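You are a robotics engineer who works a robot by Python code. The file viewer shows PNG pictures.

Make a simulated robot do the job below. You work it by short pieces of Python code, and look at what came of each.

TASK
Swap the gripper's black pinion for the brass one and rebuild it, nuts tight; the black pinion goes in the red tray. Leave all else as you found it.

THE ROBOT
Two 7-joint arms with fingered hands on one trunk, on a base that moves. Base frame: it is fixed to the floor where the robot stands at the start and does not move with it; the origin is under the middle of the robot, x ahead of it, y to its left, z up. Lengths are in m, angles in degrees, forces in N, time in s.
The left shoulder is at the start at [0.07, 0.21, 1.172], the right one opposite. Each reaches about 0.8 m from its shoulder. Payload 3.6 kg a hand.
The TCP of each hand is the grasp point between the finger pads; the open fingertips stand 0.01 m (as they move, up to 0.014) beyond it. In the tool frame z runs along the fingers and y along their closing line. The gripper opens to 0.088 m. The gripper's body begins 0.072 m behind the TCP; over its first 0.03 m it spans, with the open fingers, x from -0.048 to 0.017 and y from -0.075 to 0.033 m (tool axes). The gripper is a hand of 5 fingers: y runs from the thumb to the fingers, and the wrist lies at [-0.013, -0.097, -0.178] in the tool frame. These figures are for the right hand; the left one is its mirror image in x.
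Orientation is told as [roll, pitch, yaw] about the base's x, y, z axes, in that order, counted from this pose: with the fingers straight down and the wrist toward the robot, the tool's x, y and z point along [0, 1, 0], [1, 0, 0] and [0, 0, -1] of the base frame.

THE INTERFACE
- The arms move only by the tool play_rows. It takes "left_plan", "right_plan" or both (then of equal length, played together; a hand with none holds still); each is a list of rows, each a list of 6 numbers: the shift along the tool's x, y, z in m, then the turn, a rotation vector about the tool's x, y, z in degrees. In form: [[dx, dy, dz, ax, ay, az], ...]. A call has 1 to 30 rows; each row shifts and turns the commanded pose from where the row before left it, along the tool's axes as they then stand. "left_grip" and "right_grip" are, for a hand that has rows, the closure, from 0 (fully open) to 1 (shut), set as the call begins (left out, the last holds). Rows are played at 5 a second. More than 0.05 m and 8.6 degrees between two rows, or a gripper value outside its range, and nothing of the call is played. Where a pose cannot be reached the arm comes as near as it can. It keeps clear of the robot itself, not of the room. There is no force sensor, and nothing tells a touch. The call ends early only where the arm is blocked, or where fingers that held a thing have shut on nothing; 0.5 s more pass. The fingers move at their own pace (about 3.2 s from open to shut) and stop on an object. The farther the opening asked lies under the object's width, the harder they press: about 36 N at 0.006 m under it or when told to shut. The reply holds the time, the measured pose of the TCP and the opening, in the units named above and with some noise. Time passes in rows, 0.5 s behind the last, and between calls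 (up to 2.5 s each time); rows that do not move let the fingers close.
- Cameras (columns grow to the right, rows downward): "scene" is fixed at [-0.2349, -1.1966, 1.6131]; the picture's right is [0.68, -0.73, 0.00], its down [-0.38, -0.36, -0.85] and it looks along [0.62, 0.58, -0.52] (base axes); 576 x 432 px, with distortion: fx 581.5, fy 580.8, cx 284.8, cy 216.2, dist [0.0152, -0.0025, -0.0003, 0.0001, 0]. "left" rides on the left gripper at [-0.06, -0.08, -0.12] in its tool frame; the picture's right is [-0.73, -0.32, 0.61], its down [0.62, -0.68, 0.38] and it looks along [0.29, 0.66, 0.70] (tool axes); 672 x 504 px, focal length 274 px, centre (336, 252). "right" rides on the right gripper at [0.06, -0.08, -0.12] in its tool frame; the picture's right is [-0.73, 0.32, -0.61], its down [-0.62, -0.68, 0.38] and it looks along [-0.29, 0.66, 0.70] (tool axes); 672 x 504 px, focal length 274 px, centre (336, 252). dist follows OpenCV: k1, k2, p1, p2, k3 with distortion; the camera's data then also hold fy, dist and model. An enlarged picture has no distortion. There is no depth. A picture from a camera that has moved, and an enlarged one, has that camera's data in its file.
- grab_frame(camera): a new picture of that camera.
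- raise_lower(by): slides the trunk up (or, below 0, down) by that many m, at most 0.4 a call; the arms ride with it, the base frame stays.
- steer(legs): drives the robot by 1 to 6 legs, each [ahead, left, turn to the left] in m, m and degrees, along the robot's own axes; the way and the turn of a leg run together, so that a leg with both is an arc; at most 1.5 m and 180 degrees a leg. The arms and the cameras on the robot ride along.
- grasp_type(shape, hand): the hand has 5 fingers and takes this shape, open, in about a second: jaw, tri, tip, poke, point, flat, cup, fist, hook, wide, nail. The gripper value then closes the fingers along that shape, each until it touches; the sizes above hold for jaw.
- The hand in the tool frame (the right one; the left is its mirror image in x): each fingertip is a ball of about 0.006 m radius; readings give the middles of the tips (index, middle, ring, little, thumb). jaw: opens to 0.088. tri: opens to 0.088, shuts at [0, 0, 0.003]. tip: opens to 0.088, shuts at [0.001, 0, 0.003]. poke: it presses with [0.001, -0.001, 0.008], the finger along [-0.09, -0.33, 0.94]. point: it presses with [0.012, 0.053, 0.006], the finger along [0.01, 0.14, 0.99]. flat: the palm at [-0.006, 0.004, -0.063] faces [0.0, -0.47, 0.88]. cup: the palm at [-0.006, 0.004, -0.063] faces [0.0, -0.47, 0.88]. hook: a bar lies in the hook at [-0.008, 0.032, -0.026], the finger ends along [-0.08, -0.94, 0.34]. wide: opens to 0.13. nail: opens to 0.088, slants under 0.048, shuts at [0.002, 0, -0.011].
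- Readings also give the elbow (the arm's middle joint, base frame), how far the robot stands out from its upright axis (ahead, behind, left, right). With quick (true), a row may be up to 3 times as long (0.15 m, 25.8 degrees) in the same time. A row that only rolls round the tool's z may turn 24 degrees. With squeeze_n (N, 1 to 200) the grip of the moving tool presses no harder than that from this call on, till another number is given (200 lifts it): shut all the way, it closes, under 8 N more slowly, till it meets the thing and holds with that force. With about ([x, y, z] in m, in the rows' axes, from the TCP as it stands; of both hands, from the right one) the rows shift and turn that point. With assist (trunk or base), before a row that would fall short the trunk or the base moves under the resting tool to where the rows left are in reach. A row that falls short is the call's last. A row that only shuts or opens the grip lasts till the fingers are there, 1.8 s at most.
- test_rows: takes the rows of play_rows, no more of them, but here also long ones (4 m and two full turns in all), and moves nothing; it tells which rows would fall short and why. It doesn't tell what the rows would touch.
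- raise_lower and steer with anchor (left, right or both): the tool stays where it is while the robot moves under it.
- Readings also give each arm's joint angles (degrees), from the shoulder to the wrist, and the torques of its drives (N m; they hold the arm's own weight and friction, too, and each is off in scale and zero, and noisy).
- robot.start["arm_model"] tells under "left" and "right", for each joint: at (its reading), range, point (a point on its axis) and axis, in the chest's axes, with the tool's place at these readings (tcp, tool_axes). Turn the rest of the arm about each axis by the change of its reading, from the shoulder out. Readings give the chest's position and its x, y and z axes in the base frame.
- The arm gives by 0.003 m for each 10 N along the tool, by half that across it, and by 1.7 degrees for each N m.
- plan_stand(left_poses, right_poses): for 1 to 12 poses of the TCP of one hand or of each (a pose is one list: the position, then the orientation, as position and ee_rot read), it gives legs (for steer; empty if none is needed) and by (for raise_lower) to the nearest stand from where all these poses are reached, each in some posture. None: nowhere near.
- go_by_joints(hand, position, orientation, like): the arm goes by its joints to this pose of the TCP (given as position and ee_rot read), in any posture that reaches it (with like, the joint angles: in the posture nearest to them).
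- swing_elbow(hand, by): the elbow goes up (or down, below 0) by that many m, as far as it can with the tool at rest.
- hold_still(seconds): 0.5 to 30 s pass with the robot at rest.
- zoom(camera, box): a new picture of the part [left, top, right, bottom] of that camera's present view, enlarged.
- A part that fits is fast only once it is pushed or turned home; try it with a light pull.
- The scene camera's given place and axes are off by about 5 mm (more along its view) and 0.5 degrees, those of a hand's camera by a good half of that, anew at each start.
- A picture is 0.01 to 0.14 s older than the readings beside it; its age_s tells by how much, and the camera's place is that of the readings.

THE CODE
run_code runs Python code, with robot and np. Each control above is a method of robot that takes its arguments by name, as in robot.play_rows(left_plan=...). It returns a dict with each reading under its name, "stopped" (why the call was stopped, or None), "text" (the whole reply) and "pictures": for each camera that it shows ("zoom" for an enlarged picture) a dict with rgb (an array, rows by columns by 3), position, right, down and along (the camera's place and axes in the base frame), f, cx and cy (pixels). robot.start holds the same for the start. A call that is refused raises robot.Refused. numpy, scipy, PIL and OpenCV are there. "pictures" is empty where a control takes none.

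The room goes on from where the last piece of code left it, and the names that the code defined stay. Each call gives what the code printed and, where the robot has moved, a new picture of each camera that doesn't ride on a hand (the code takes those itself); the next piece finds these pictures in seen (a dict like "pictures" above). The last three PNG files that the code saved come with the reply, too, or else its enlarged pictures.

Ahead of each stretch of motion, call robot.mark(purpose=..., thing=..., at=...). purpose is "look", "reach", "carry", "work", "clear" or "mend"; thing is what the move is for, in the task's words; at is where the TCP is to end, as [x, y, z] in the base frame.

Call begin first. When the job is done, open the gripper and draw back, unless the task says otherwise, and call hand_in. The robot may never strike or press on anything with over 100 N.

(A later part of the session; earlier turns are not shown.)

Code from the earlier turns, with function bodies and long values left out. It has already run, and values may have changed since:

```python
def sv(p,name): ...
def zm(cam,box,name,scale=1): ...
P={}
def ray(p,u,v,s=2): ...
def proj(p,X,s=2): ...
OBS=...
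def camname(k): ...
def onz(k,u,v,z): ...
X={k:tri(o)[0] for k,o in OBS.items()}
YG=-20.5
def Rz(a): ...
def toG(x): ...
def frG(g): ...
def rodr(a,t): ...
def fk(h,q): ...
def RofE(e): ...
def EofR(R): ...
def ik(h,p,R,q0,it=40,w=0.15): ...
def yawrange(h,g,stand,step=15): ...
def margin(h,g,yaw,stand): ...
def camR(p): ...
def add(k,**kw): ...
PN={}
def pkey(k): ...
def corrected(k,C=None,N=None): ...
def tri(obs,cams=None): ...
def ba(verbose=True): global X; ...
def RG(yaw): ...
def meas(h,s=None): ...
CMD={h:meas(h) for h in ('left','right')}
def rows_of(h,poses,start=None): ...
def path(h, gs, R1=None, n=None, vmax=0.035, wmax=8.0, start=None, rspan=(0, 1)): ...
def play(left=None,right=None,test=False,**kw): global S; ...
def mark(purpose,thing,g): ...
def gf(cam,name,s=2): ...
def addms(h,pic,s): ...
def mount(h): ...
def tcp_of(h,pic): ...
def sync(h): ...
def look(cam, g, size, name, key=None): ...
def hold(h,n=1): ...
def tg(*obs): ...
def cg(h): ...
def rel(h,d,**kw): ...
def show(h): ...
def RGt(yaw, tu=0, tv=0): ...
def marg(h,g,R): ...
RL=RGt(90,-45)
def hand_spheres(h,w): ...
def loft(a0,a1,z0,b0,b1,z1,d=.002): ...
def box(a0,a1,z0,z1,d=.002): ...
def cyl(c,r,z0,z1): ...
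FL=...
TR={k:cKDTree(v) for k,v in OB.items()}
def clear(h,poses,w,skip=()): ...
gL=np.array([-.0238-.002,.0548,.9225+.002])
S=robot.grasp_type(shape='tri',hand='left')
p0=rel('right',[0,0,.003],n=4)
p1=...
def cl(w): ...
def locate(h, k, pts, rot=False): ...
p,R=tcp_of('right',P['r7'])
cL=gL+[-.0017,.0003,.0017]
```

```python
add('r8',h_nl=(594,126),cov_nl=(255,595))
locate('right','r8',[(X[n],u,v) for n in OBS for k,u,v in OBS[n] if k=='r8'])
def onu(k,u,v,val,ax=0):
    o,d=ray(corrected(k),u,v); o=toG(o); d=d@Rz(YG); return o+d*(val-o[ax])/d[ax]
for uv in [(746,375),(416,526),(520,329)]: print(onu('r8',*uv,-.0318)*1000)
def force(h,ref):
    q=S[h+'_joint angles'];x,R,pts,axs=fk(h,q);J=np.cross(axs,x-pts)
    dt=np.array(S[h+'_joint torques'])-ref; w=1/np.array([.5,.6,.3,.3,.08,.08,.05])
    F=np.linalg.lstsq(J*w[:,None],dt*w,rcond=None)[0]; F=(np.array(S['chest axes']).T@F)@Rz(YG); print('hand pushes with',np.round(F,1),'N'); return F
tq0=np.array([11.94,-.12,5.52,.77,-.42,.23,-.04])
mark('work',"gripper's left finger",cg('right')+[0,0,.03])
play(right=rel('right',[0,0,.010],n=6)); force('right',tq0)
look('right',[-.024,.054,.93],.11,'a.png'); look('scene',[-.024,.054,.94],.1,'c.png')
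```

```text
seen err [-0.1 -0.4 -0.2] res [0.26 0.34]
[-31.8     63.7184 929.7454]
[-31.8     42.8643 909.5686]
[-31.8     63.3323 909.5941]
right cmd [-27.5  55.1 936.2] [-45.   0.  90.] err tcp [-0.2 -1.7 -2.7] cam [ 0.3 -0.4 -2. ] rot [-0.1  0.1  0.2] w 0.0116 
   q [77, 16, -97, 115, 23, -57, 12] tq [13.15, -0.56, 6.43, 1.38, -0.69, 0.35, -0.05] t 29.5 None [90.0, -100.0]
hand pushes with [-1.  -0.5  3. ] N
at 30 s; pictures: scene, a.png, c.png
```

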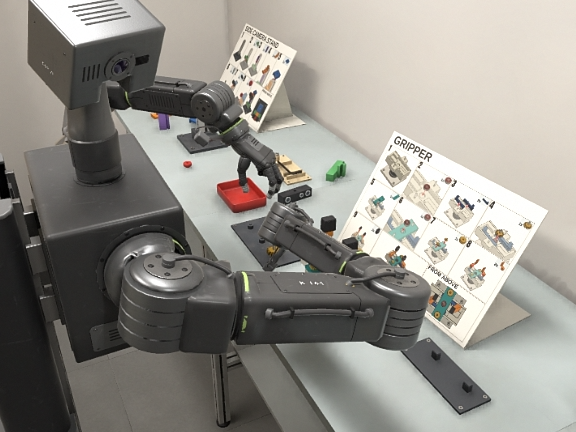

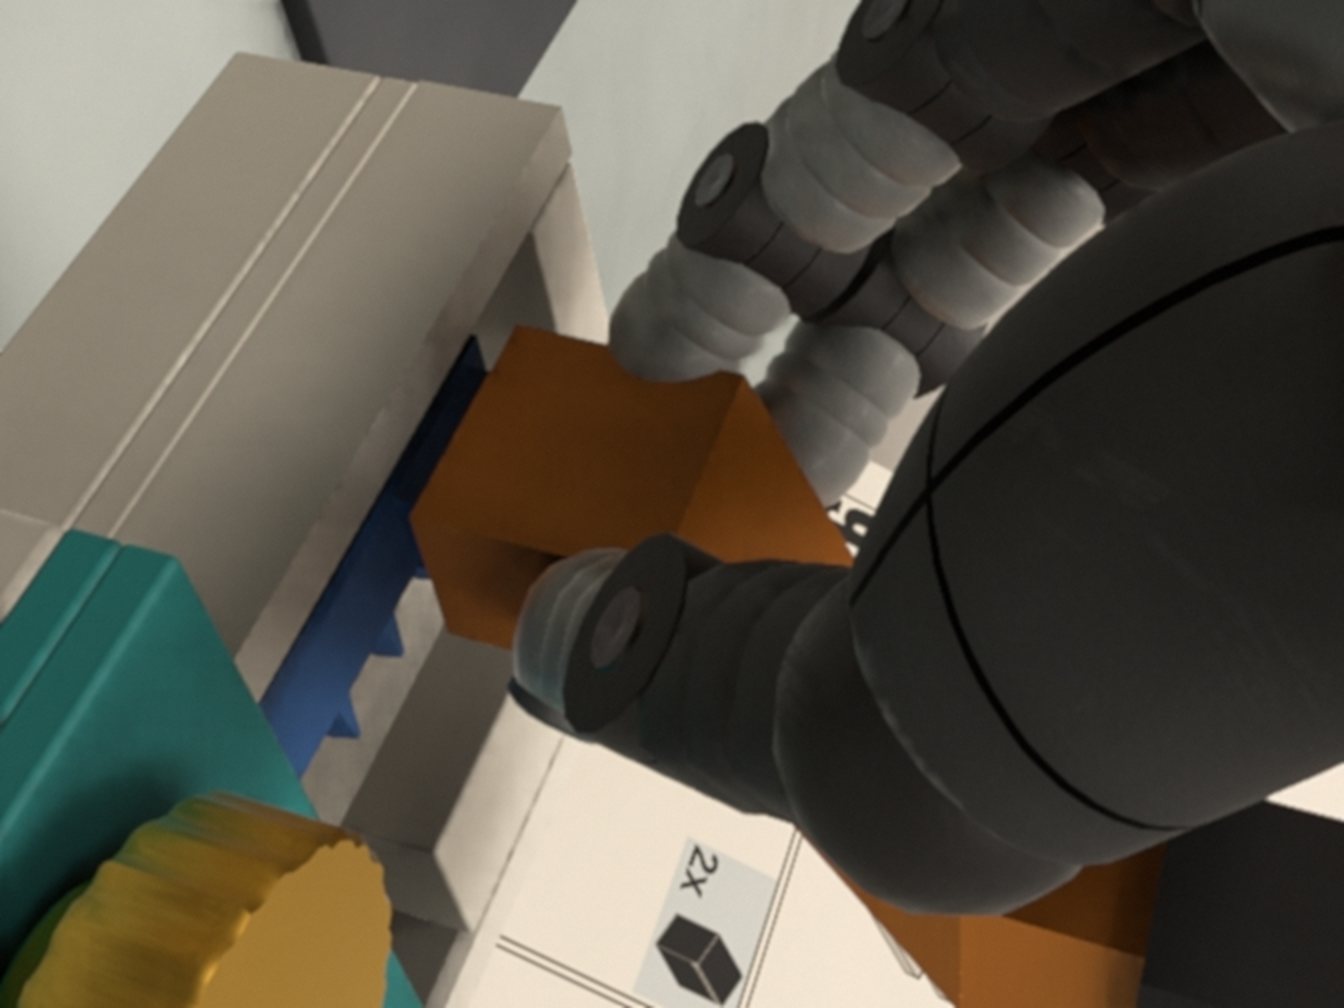

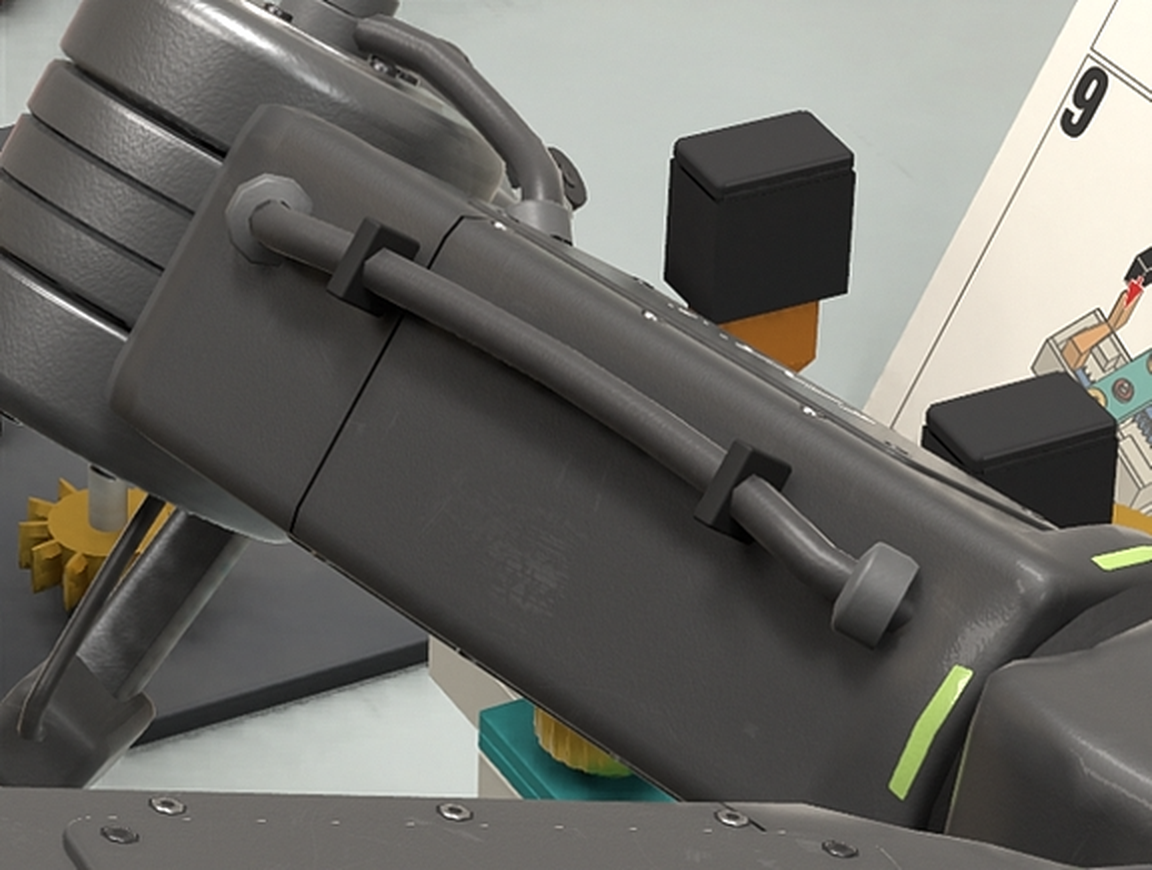

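```python
e=locate('right','r_z',[(X['h_nl'],559,106),(X['cov_nl'],177,558)])
for uv in [(740,375),(409,516),(518,325)]: print(onu('r_z',*uv,-.0318)*1000)
print(S['right_fingertips'])
p,R=CMD['right']; print((toG(np.array(S['right_fingertips'])@R.T+p)+e)*1000)
look('left',[-.024,.054,.94],.13,'b.png')
```

```text
seen err [ 0.3 -0.7 -1.5] res [0.29 0.23]
[-31.8     62.1598 933.7619]
[-31.8     42.3246 913.3421]
[-31.8     62.3268 913.6552]
[[0.0073, 0.0113, 0.0034], [-0.0077, 0.0108, 0.0033], [-0.0208, -0.0036, -0.0547], [-0.0311, -0.0041, -0.0588], [0.0019, -0.0154, 0.0013]]
[[-29.9807  65.706  927.173 ]
 [-19.4448  65.206  937.8503]
 [-51.1939  50.806  988.1256]
 [-46.8098  50.306  998.3079]
 [-27.6472  39.006  932.4763]]
at 30 s; pictures: b.png
```

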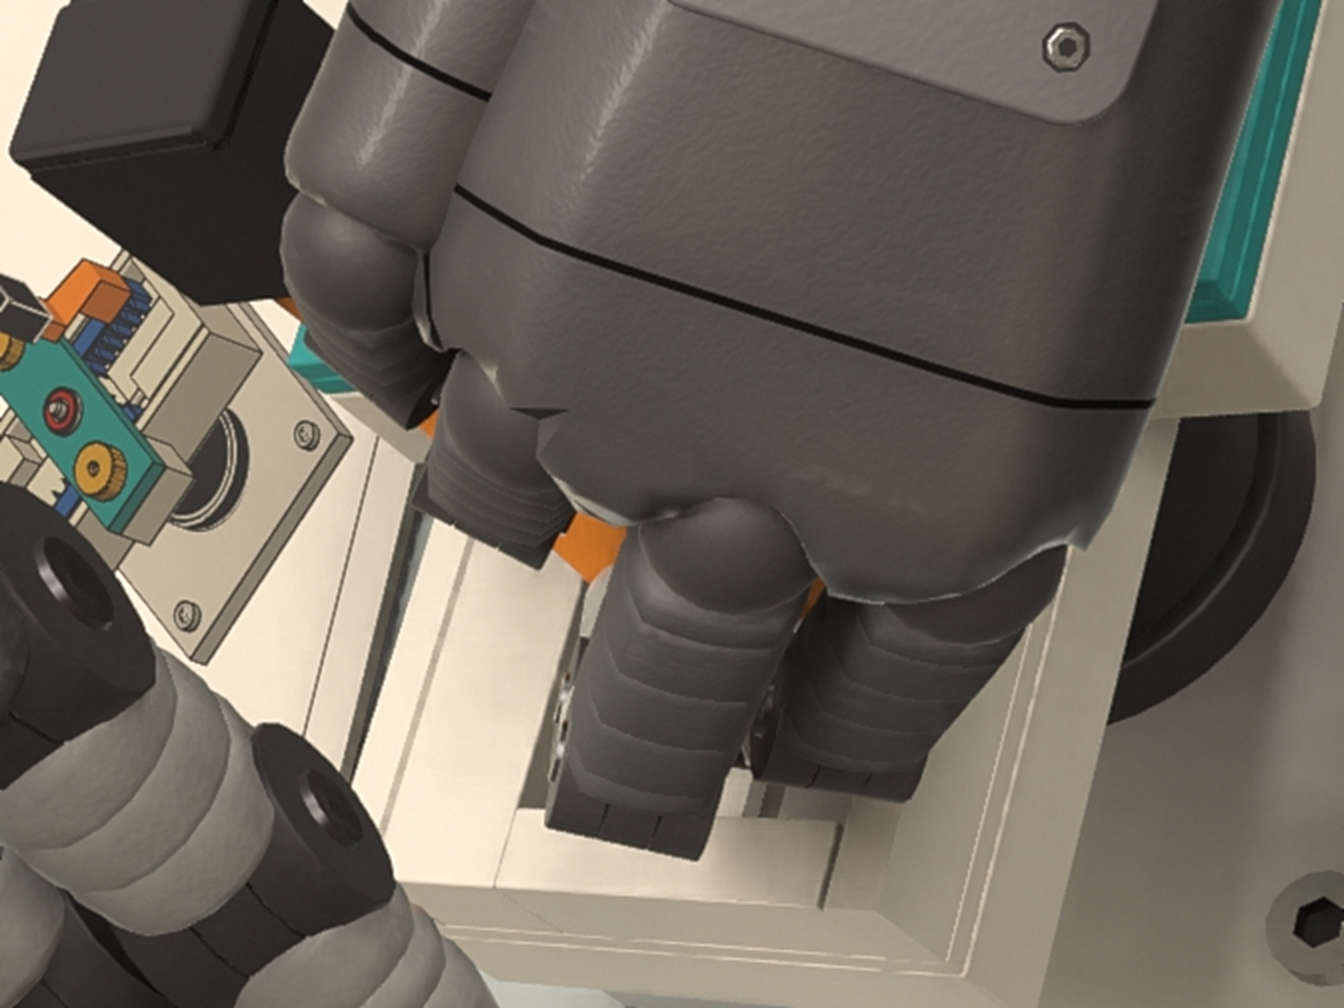

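```python
cL=np.array([-.0255,.0550,.9242])
mark('mend',"gripper's left finger",cL)
p0=rel('right',[0,0,-.002],n=3)
play(right=p0+path('right',[cL],n=4,start=p0[-1]),right_grip=cl(.027),squeeze_n=200)
look('right',[-.024,.054,.925],.11,'b.png','r9a')
tq0=np.array(S['right_joint torques'])
play(right=hold('right'),right_grip=1.0)
print(S['right_fingertips']); force('right',tq0)
look('right',[-.024,.054,.925],.11,'a.png','r9'); look('scene',[-.024,.054,.94],.1,'c.png')
```

```text
right cmd [-25.5  55.  924.2] [-45.   0.  90.] err tcp [-0.2  0.4 -0.9] cam [ 0.7  0.7 -0.6] rot [-0.2  0.1  0.1] w 0.0261 
   q [76, 16, -98, 113, 22, -56, 12] tq [11.66, -0.46, 4.77, 0.56, -0.23, 0.16, -0.01] t 32.0 None [90.0, -100.0]
right cmd [-25.5  55.  924.2] [-45.   0.  90.] err tcp [ 0.4  0.3 -0.5] cam [ 1.6 -1.4 -0.8] rot [-0.2  0.1  0.1] w 0.0109 
   q [76, 16, -98, 113, 21, -56, 12] tq [12.54, -0.83, 5.75, 1.12, -0.39, 0.16, -0.01] t 33.5 None [90.0, -100.0]
[[0.0064, 0.0117, 0.0031], [-0.0085, 0.0122, 0.0032], [-0.0204, -0.0067, -0.0513], [-0.03, -0.0073, -0.0559], [0.0, -0.0135, 0.0014]]
hand pushes with [-1.4 -1.4  3. ] N
at 34 s; pictures: scene, b.png, a.png, c.png
```

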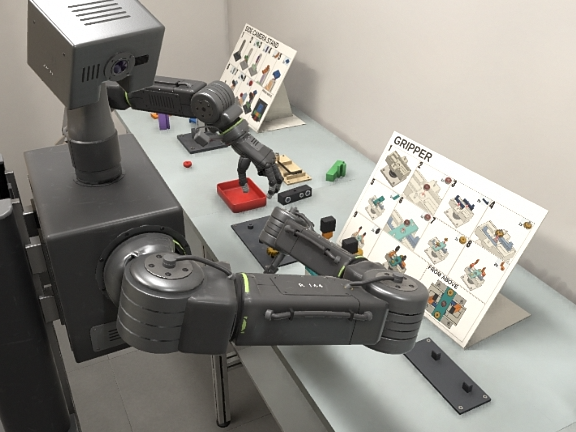

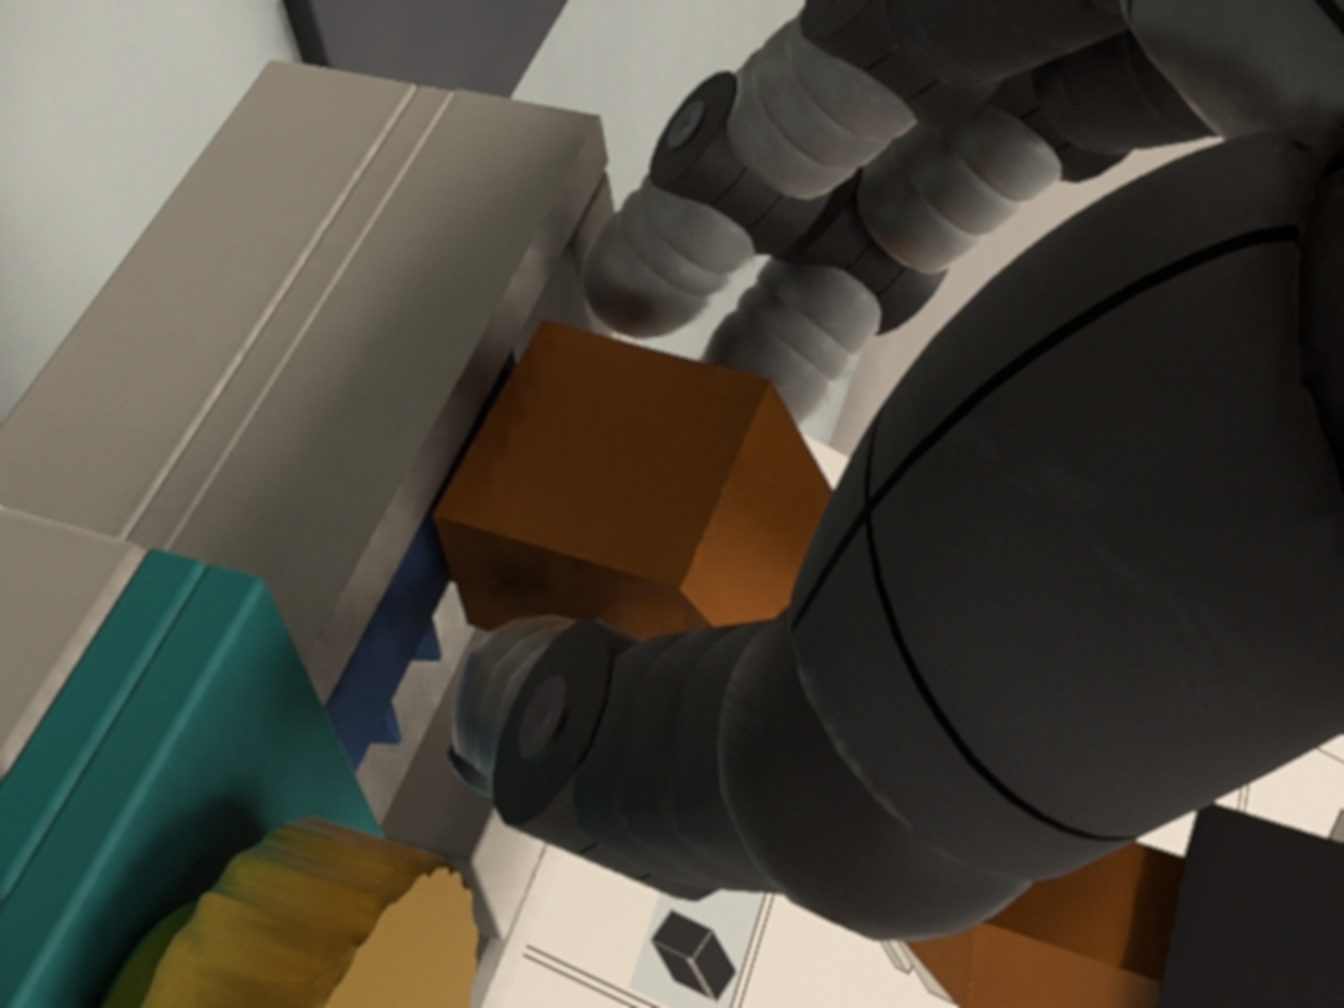

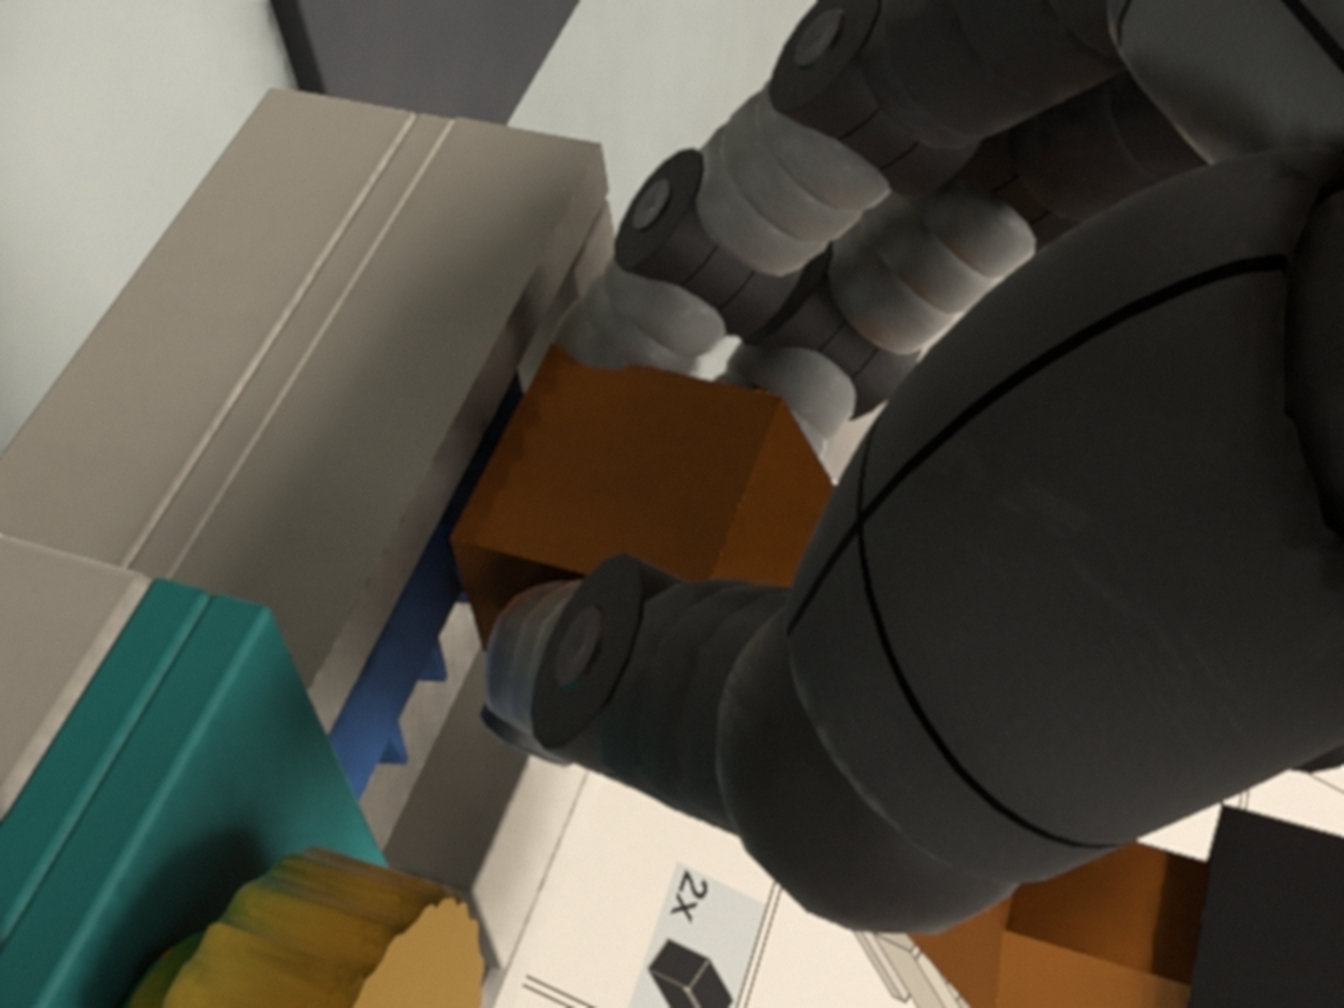

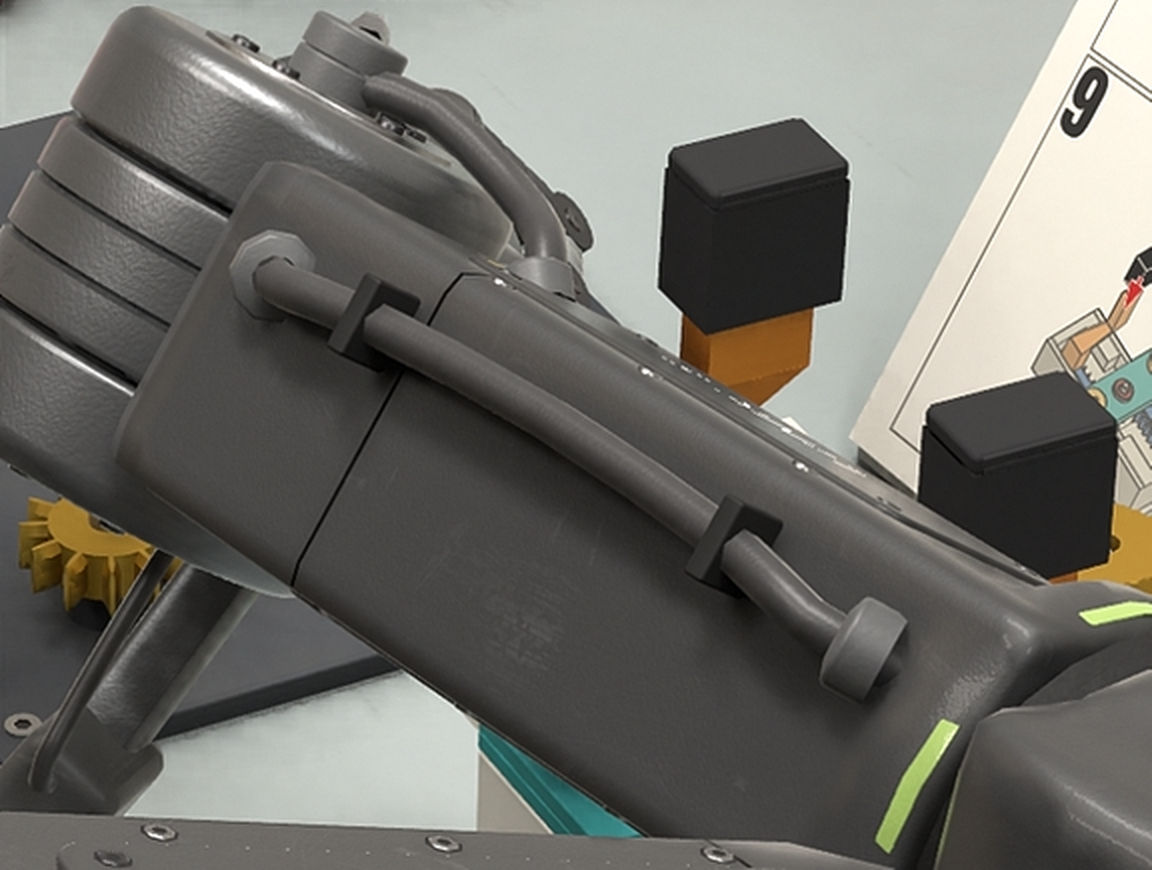

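```python
add('r9',h_nl=(599,144),cov_nl=(269,608))
locate('right','r9',[(X[n],u,v) for n in OBS for k,u,v in OBS[n] if k=='r9'])
for uv in [(779,396),(450,537),(554,347)]: print(onu('r9',*uv,-.0318)*1000)
mark('work',"gripper's left finger",cg('right')+[0,0,.03])
play(right=rel('right',[0,0,.010],n=5)); force('right',tq0); print(S['right_fingertips'])
look('right',[-.024,.054,.935],.11,'a.png'); look('scene',[-.024,.054,.94],.1,'c.png')
```

```text
seen err [ 0.2 -0.2 -0.4] res [0.27 0.27]
[-31.8     63.6814 932.0758]
[-31.8     43.7282 911.3683]
[-31.8     63.7549 912.0015]
right cmd [-25.5  55.  934.2] [-45.   0.  90.] err tcp [-0.9 -0.  -0.5] cam [-0.4 -0.8 -2.1] rot [-0.2  0.1  0.1] w 0.0108 
   q [77, 16, -97, 114, 23, -57, 11] tq [12.68, -1.26, 5.72, 1.0, -0.42, 0.17, -0.01] t 35.1 None [90.0, -100.0]
hand pushes with [-1.1 -1.   2.8] N
[[0.0064, 0.0117, 0.0031], [-0.0085, 0.0122, 0.0032], [-0.0215, -0.004, -0.0549], [-0.0313, -0.0046, -0.0597], [0.0, -0.0135, 0.0014]]
at 35 s; pictures: scene, a.png, c.png
```

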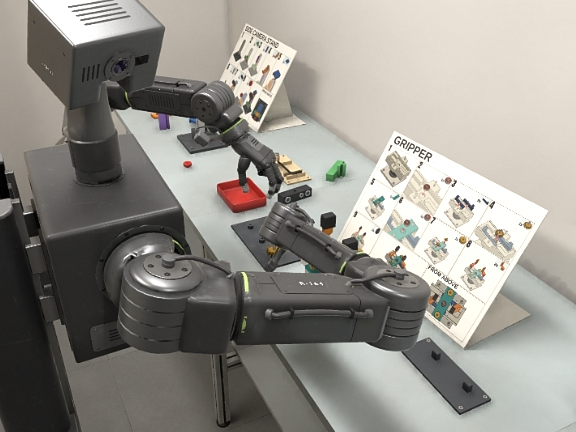

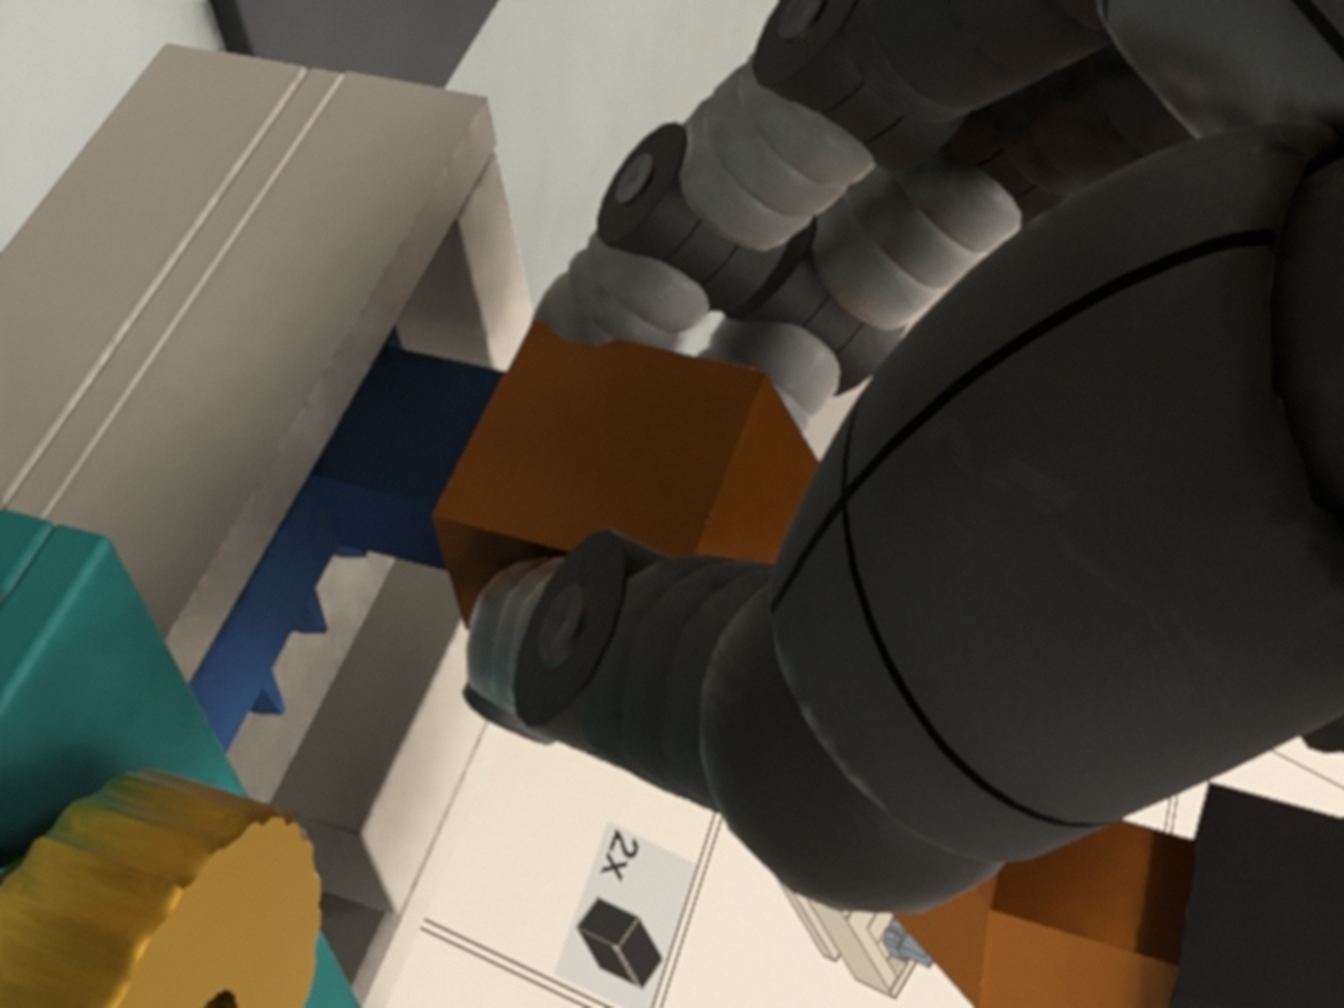

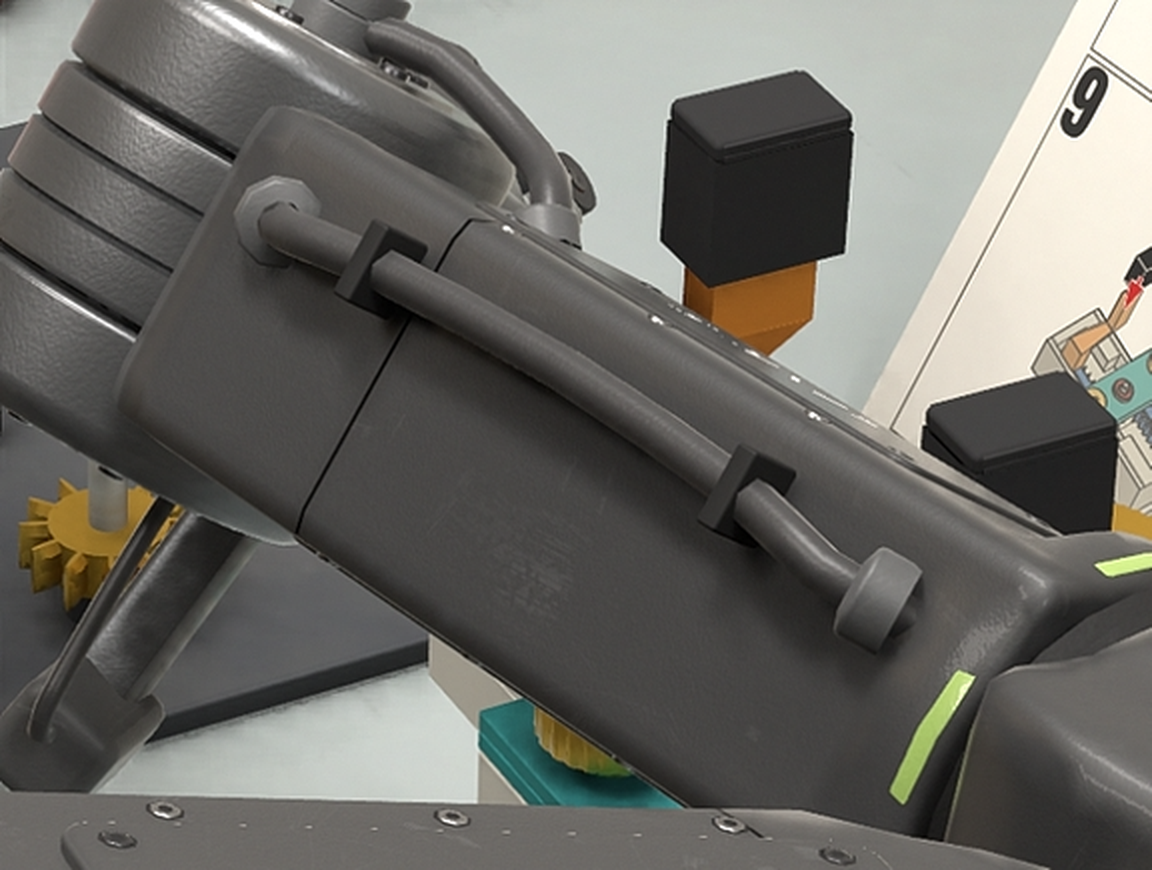

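```python
P['r10']=P['r_z'];P['s10']=P['s_z']
play(right=rel('right',[0,0,.016],n=5)); force('right',tq0); print(S['right_fingertips'])
look('right',[-.024,.054,.94],.11,'a.png','r11'); look('scene',[-.024,.054,.98],.1,'c.png','s11'); look('left',[-.01,.04,.99],.13,'b.png','l11')
```

```text
right cmd [-25.5  55.  950.2] [-45.   0.  90.] err tcp [ 1.2 -0.8  1.2] cam [ 0.1 -1.7 -1.5] rot [-0.2  0.2  0.1] w 0.0108 
   q [78, 16, -96, 115, 26, -58, 10] tq [13.26, -0.8, 5.81, 0.89, -0.32, 0.17, -0.06] t 36.5 None [90.0, -100.0]
hand pushes with [-1.4 -1.5  3.1] N
[[0.0064, 0.0117, 0.0031], [-0.0085, 0.0122, 0.0032], [-0.0215, -0.004, -0.0549], [-0.0313, -0.0046, -0.0597], [0.0, -0.0135, 0.0014]]
at 37 s; pictures: scene, a.png, c.png, b.png
```

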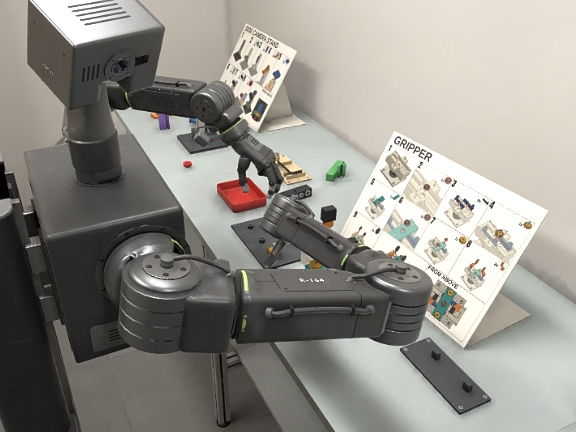

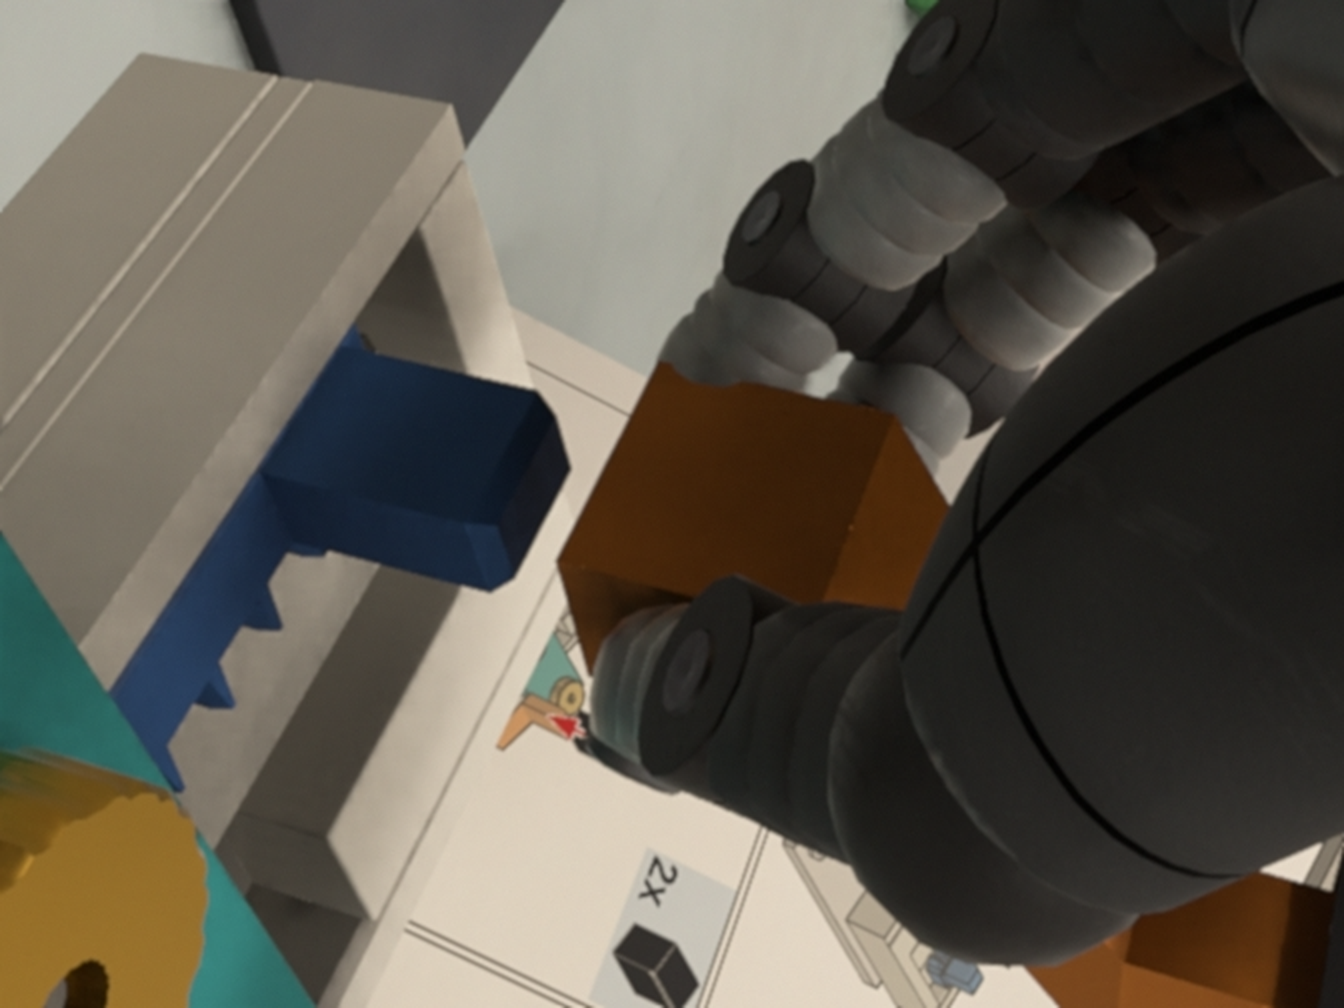

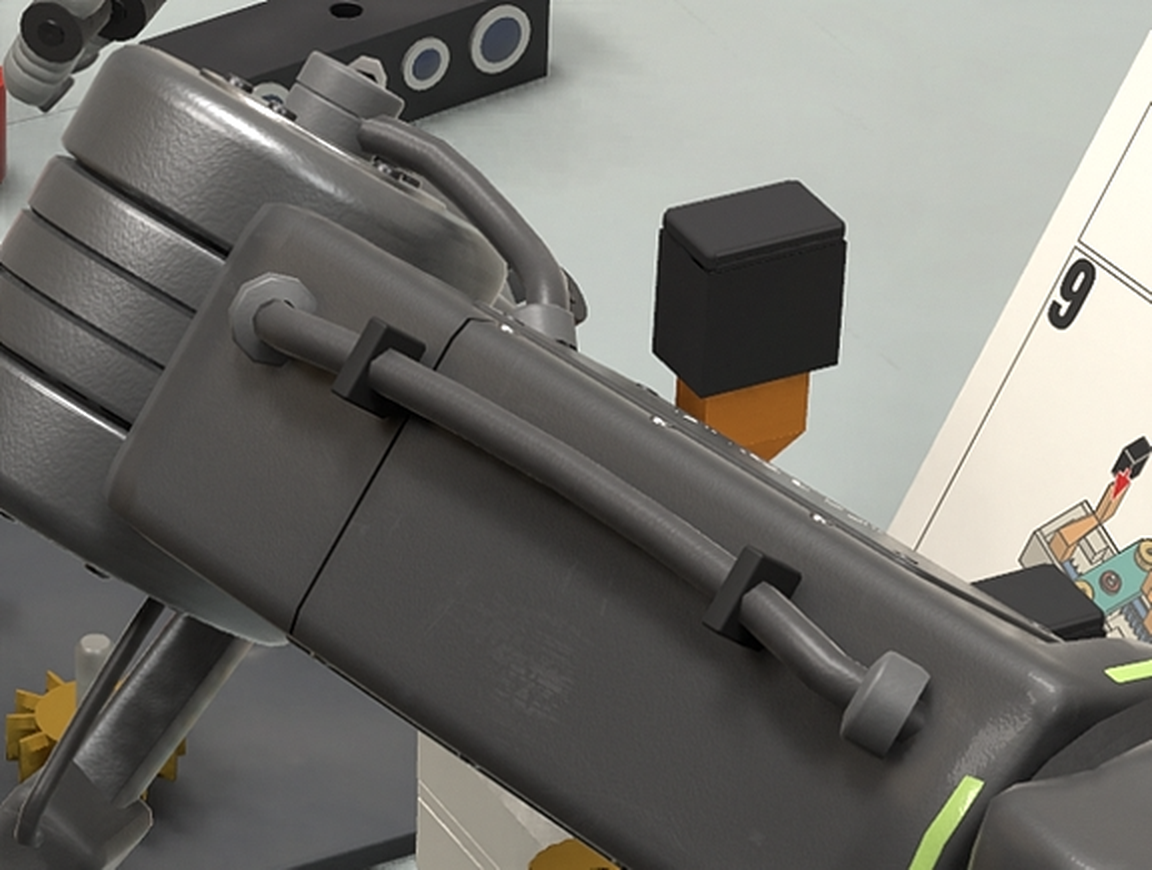

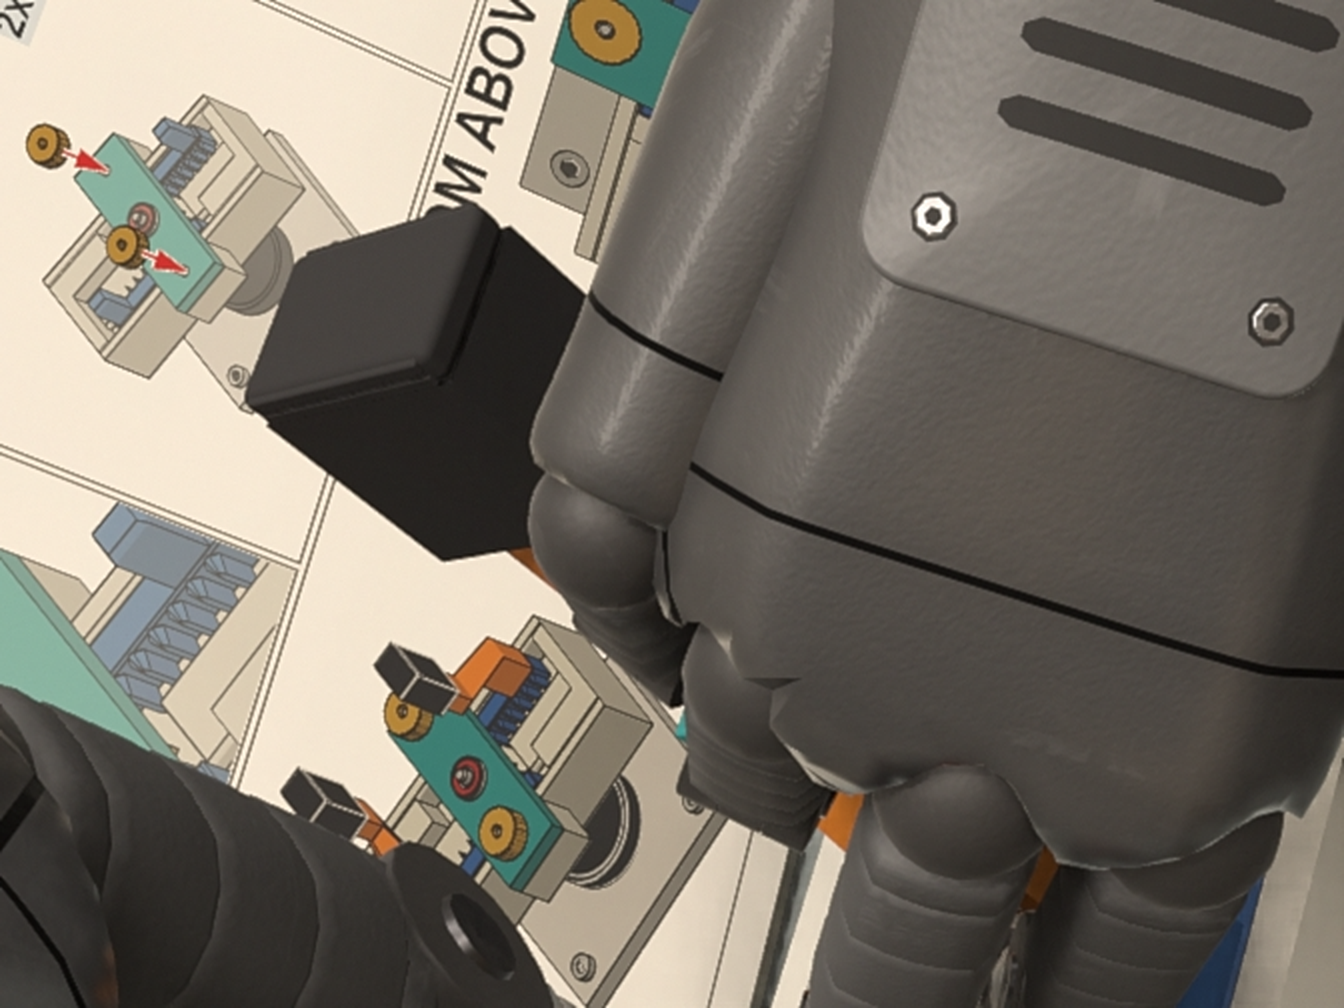

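```python
e=locate('right','r11',[(X['h_nl'],451,104)])
for uv in [(262,471),(339,348),(470,525),(537,391),(497,526),(553,417)]: print('tenon',onu('r11',*uv,-.0286)*1000)
for uv in [(894,416),(558,563),(663,363)]: print('foot',onu('r11',*uv,-.0318)*1000)
for k,uv in [('s3',(484,315)),('l5',(504,698)),('l1',(362,638))]: print('rest far corners',toG(onz(k,*uv,.8261))*1000)
print('rest top',tg(('s3',458,265),('l1',425,579),('l5',523,562)))
offL=np.array([.0017,-.0013,-.0125])
TEN1=np.array([.0804,-.2356,.8261])
g1=TEN1-offL+[0,0,.026]
p1=path('right',[[-.02,.055,1.05],[.075,-.2,1.05],g1+[0,0,.06],g1],vmax=.035)
TR.pop('fL')
clear('right',p1,.012)
print([int(1000*min(t.query(FL[::7]+toG(p)-[-.0255,.055,.922])[0].min() for t in TR.values())) for p,R in p1])
play(right=p1,test=True)
```

```text
seen err [ 0.3 -0.7  0. ] res [0.04]
tenon [-28.6     46.141  908.6621]
tenon [-28.6     59.7749 908.3294]
tenon [-28.6     45.9349 928.1006]
tenon [-28.6     59.8864 927.5233]
tenon [-28.6     46.4322 930.2642]
tenon [-28.6     57.6845 930.032 ]
foot [-31.8     62.7561 958.4166]
foot [-31.8     42.7309 937.9631]
foot [-31.8     63.1179 938.2853]
rest far corners [  84.7268 -242.8291  826.1   ]
rest far corners [  84.5927 -228.7934  826.1   ]
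rest far corners [  84.8095 -228.6342  826.1   ]
[  76.2 -241.5  841.8] [0.48 0.34 0.57]
rest top [ 0.0762 -0.2415  0.8418]
37:nutN/thumb0 57:fR/thumb1 45:fR/thumb0 39:fR/thumb0 38:fR/thumb0 37:fR/index0 46:fR/index0 63:fR/index1 83:fR/index1 106:fR/index1 125:fR/index1 121:board/middle0 99:table/index0 65:table/index0 38:table/index0 24:table/index0
[39, 55, 56, 38, 34, 38, 53, 77, 105, 133, 134, 117, 100, 66, 39, 25]
16 every row is in reach
right fingertips at the last pose, as now bent (base frame): [[0.537, -0.85, 0.857], [0.547, -0.854, 0.868], [0.512, -0.858, 0.918], [0.516, -0.86, 0.928], [0.532, -0.876, 0.863]]
at 37 s; pictures: scene
```

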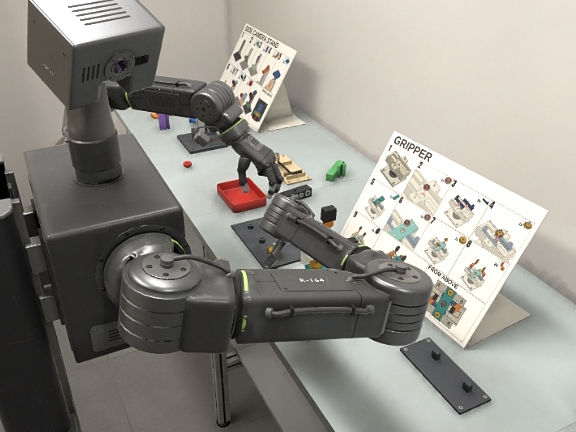

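```python
mark('carry',"gripper's left finger",TEN1-offL)
play(right=p1); print(S['right_elbow'],S['chest position'])
look('right',TEN1+[0,0,.022],.11,'a.png','r12'); look('left',TEN1+[0,0,.03],.13,'b.png','l12'); look('scene',TEN1+[0,0,.04],.1,'c.png','s12')
```

```text
right cmd [  78.7 -234.3  864.6] [-45.   0.  90.] err tcp [ 0.5 -0.8  0.3] cam [ 1.  -0.5 -0.8] rot [-0.   0.1 -0.2] w 0.0109 
   q [75, 56, -102, 102, 65, -13, -47] tq [11.63, 1.26, 5.88, 0.48, -0.01, 0.51, 0.02] t 40.7 None [100.0, -180.0]
[0.1432, -1.0175, 1.1147] [0.0651, -0.5071, 1.1704]
at 41 s; pictures: scene, a.png, b.png, c.png
```

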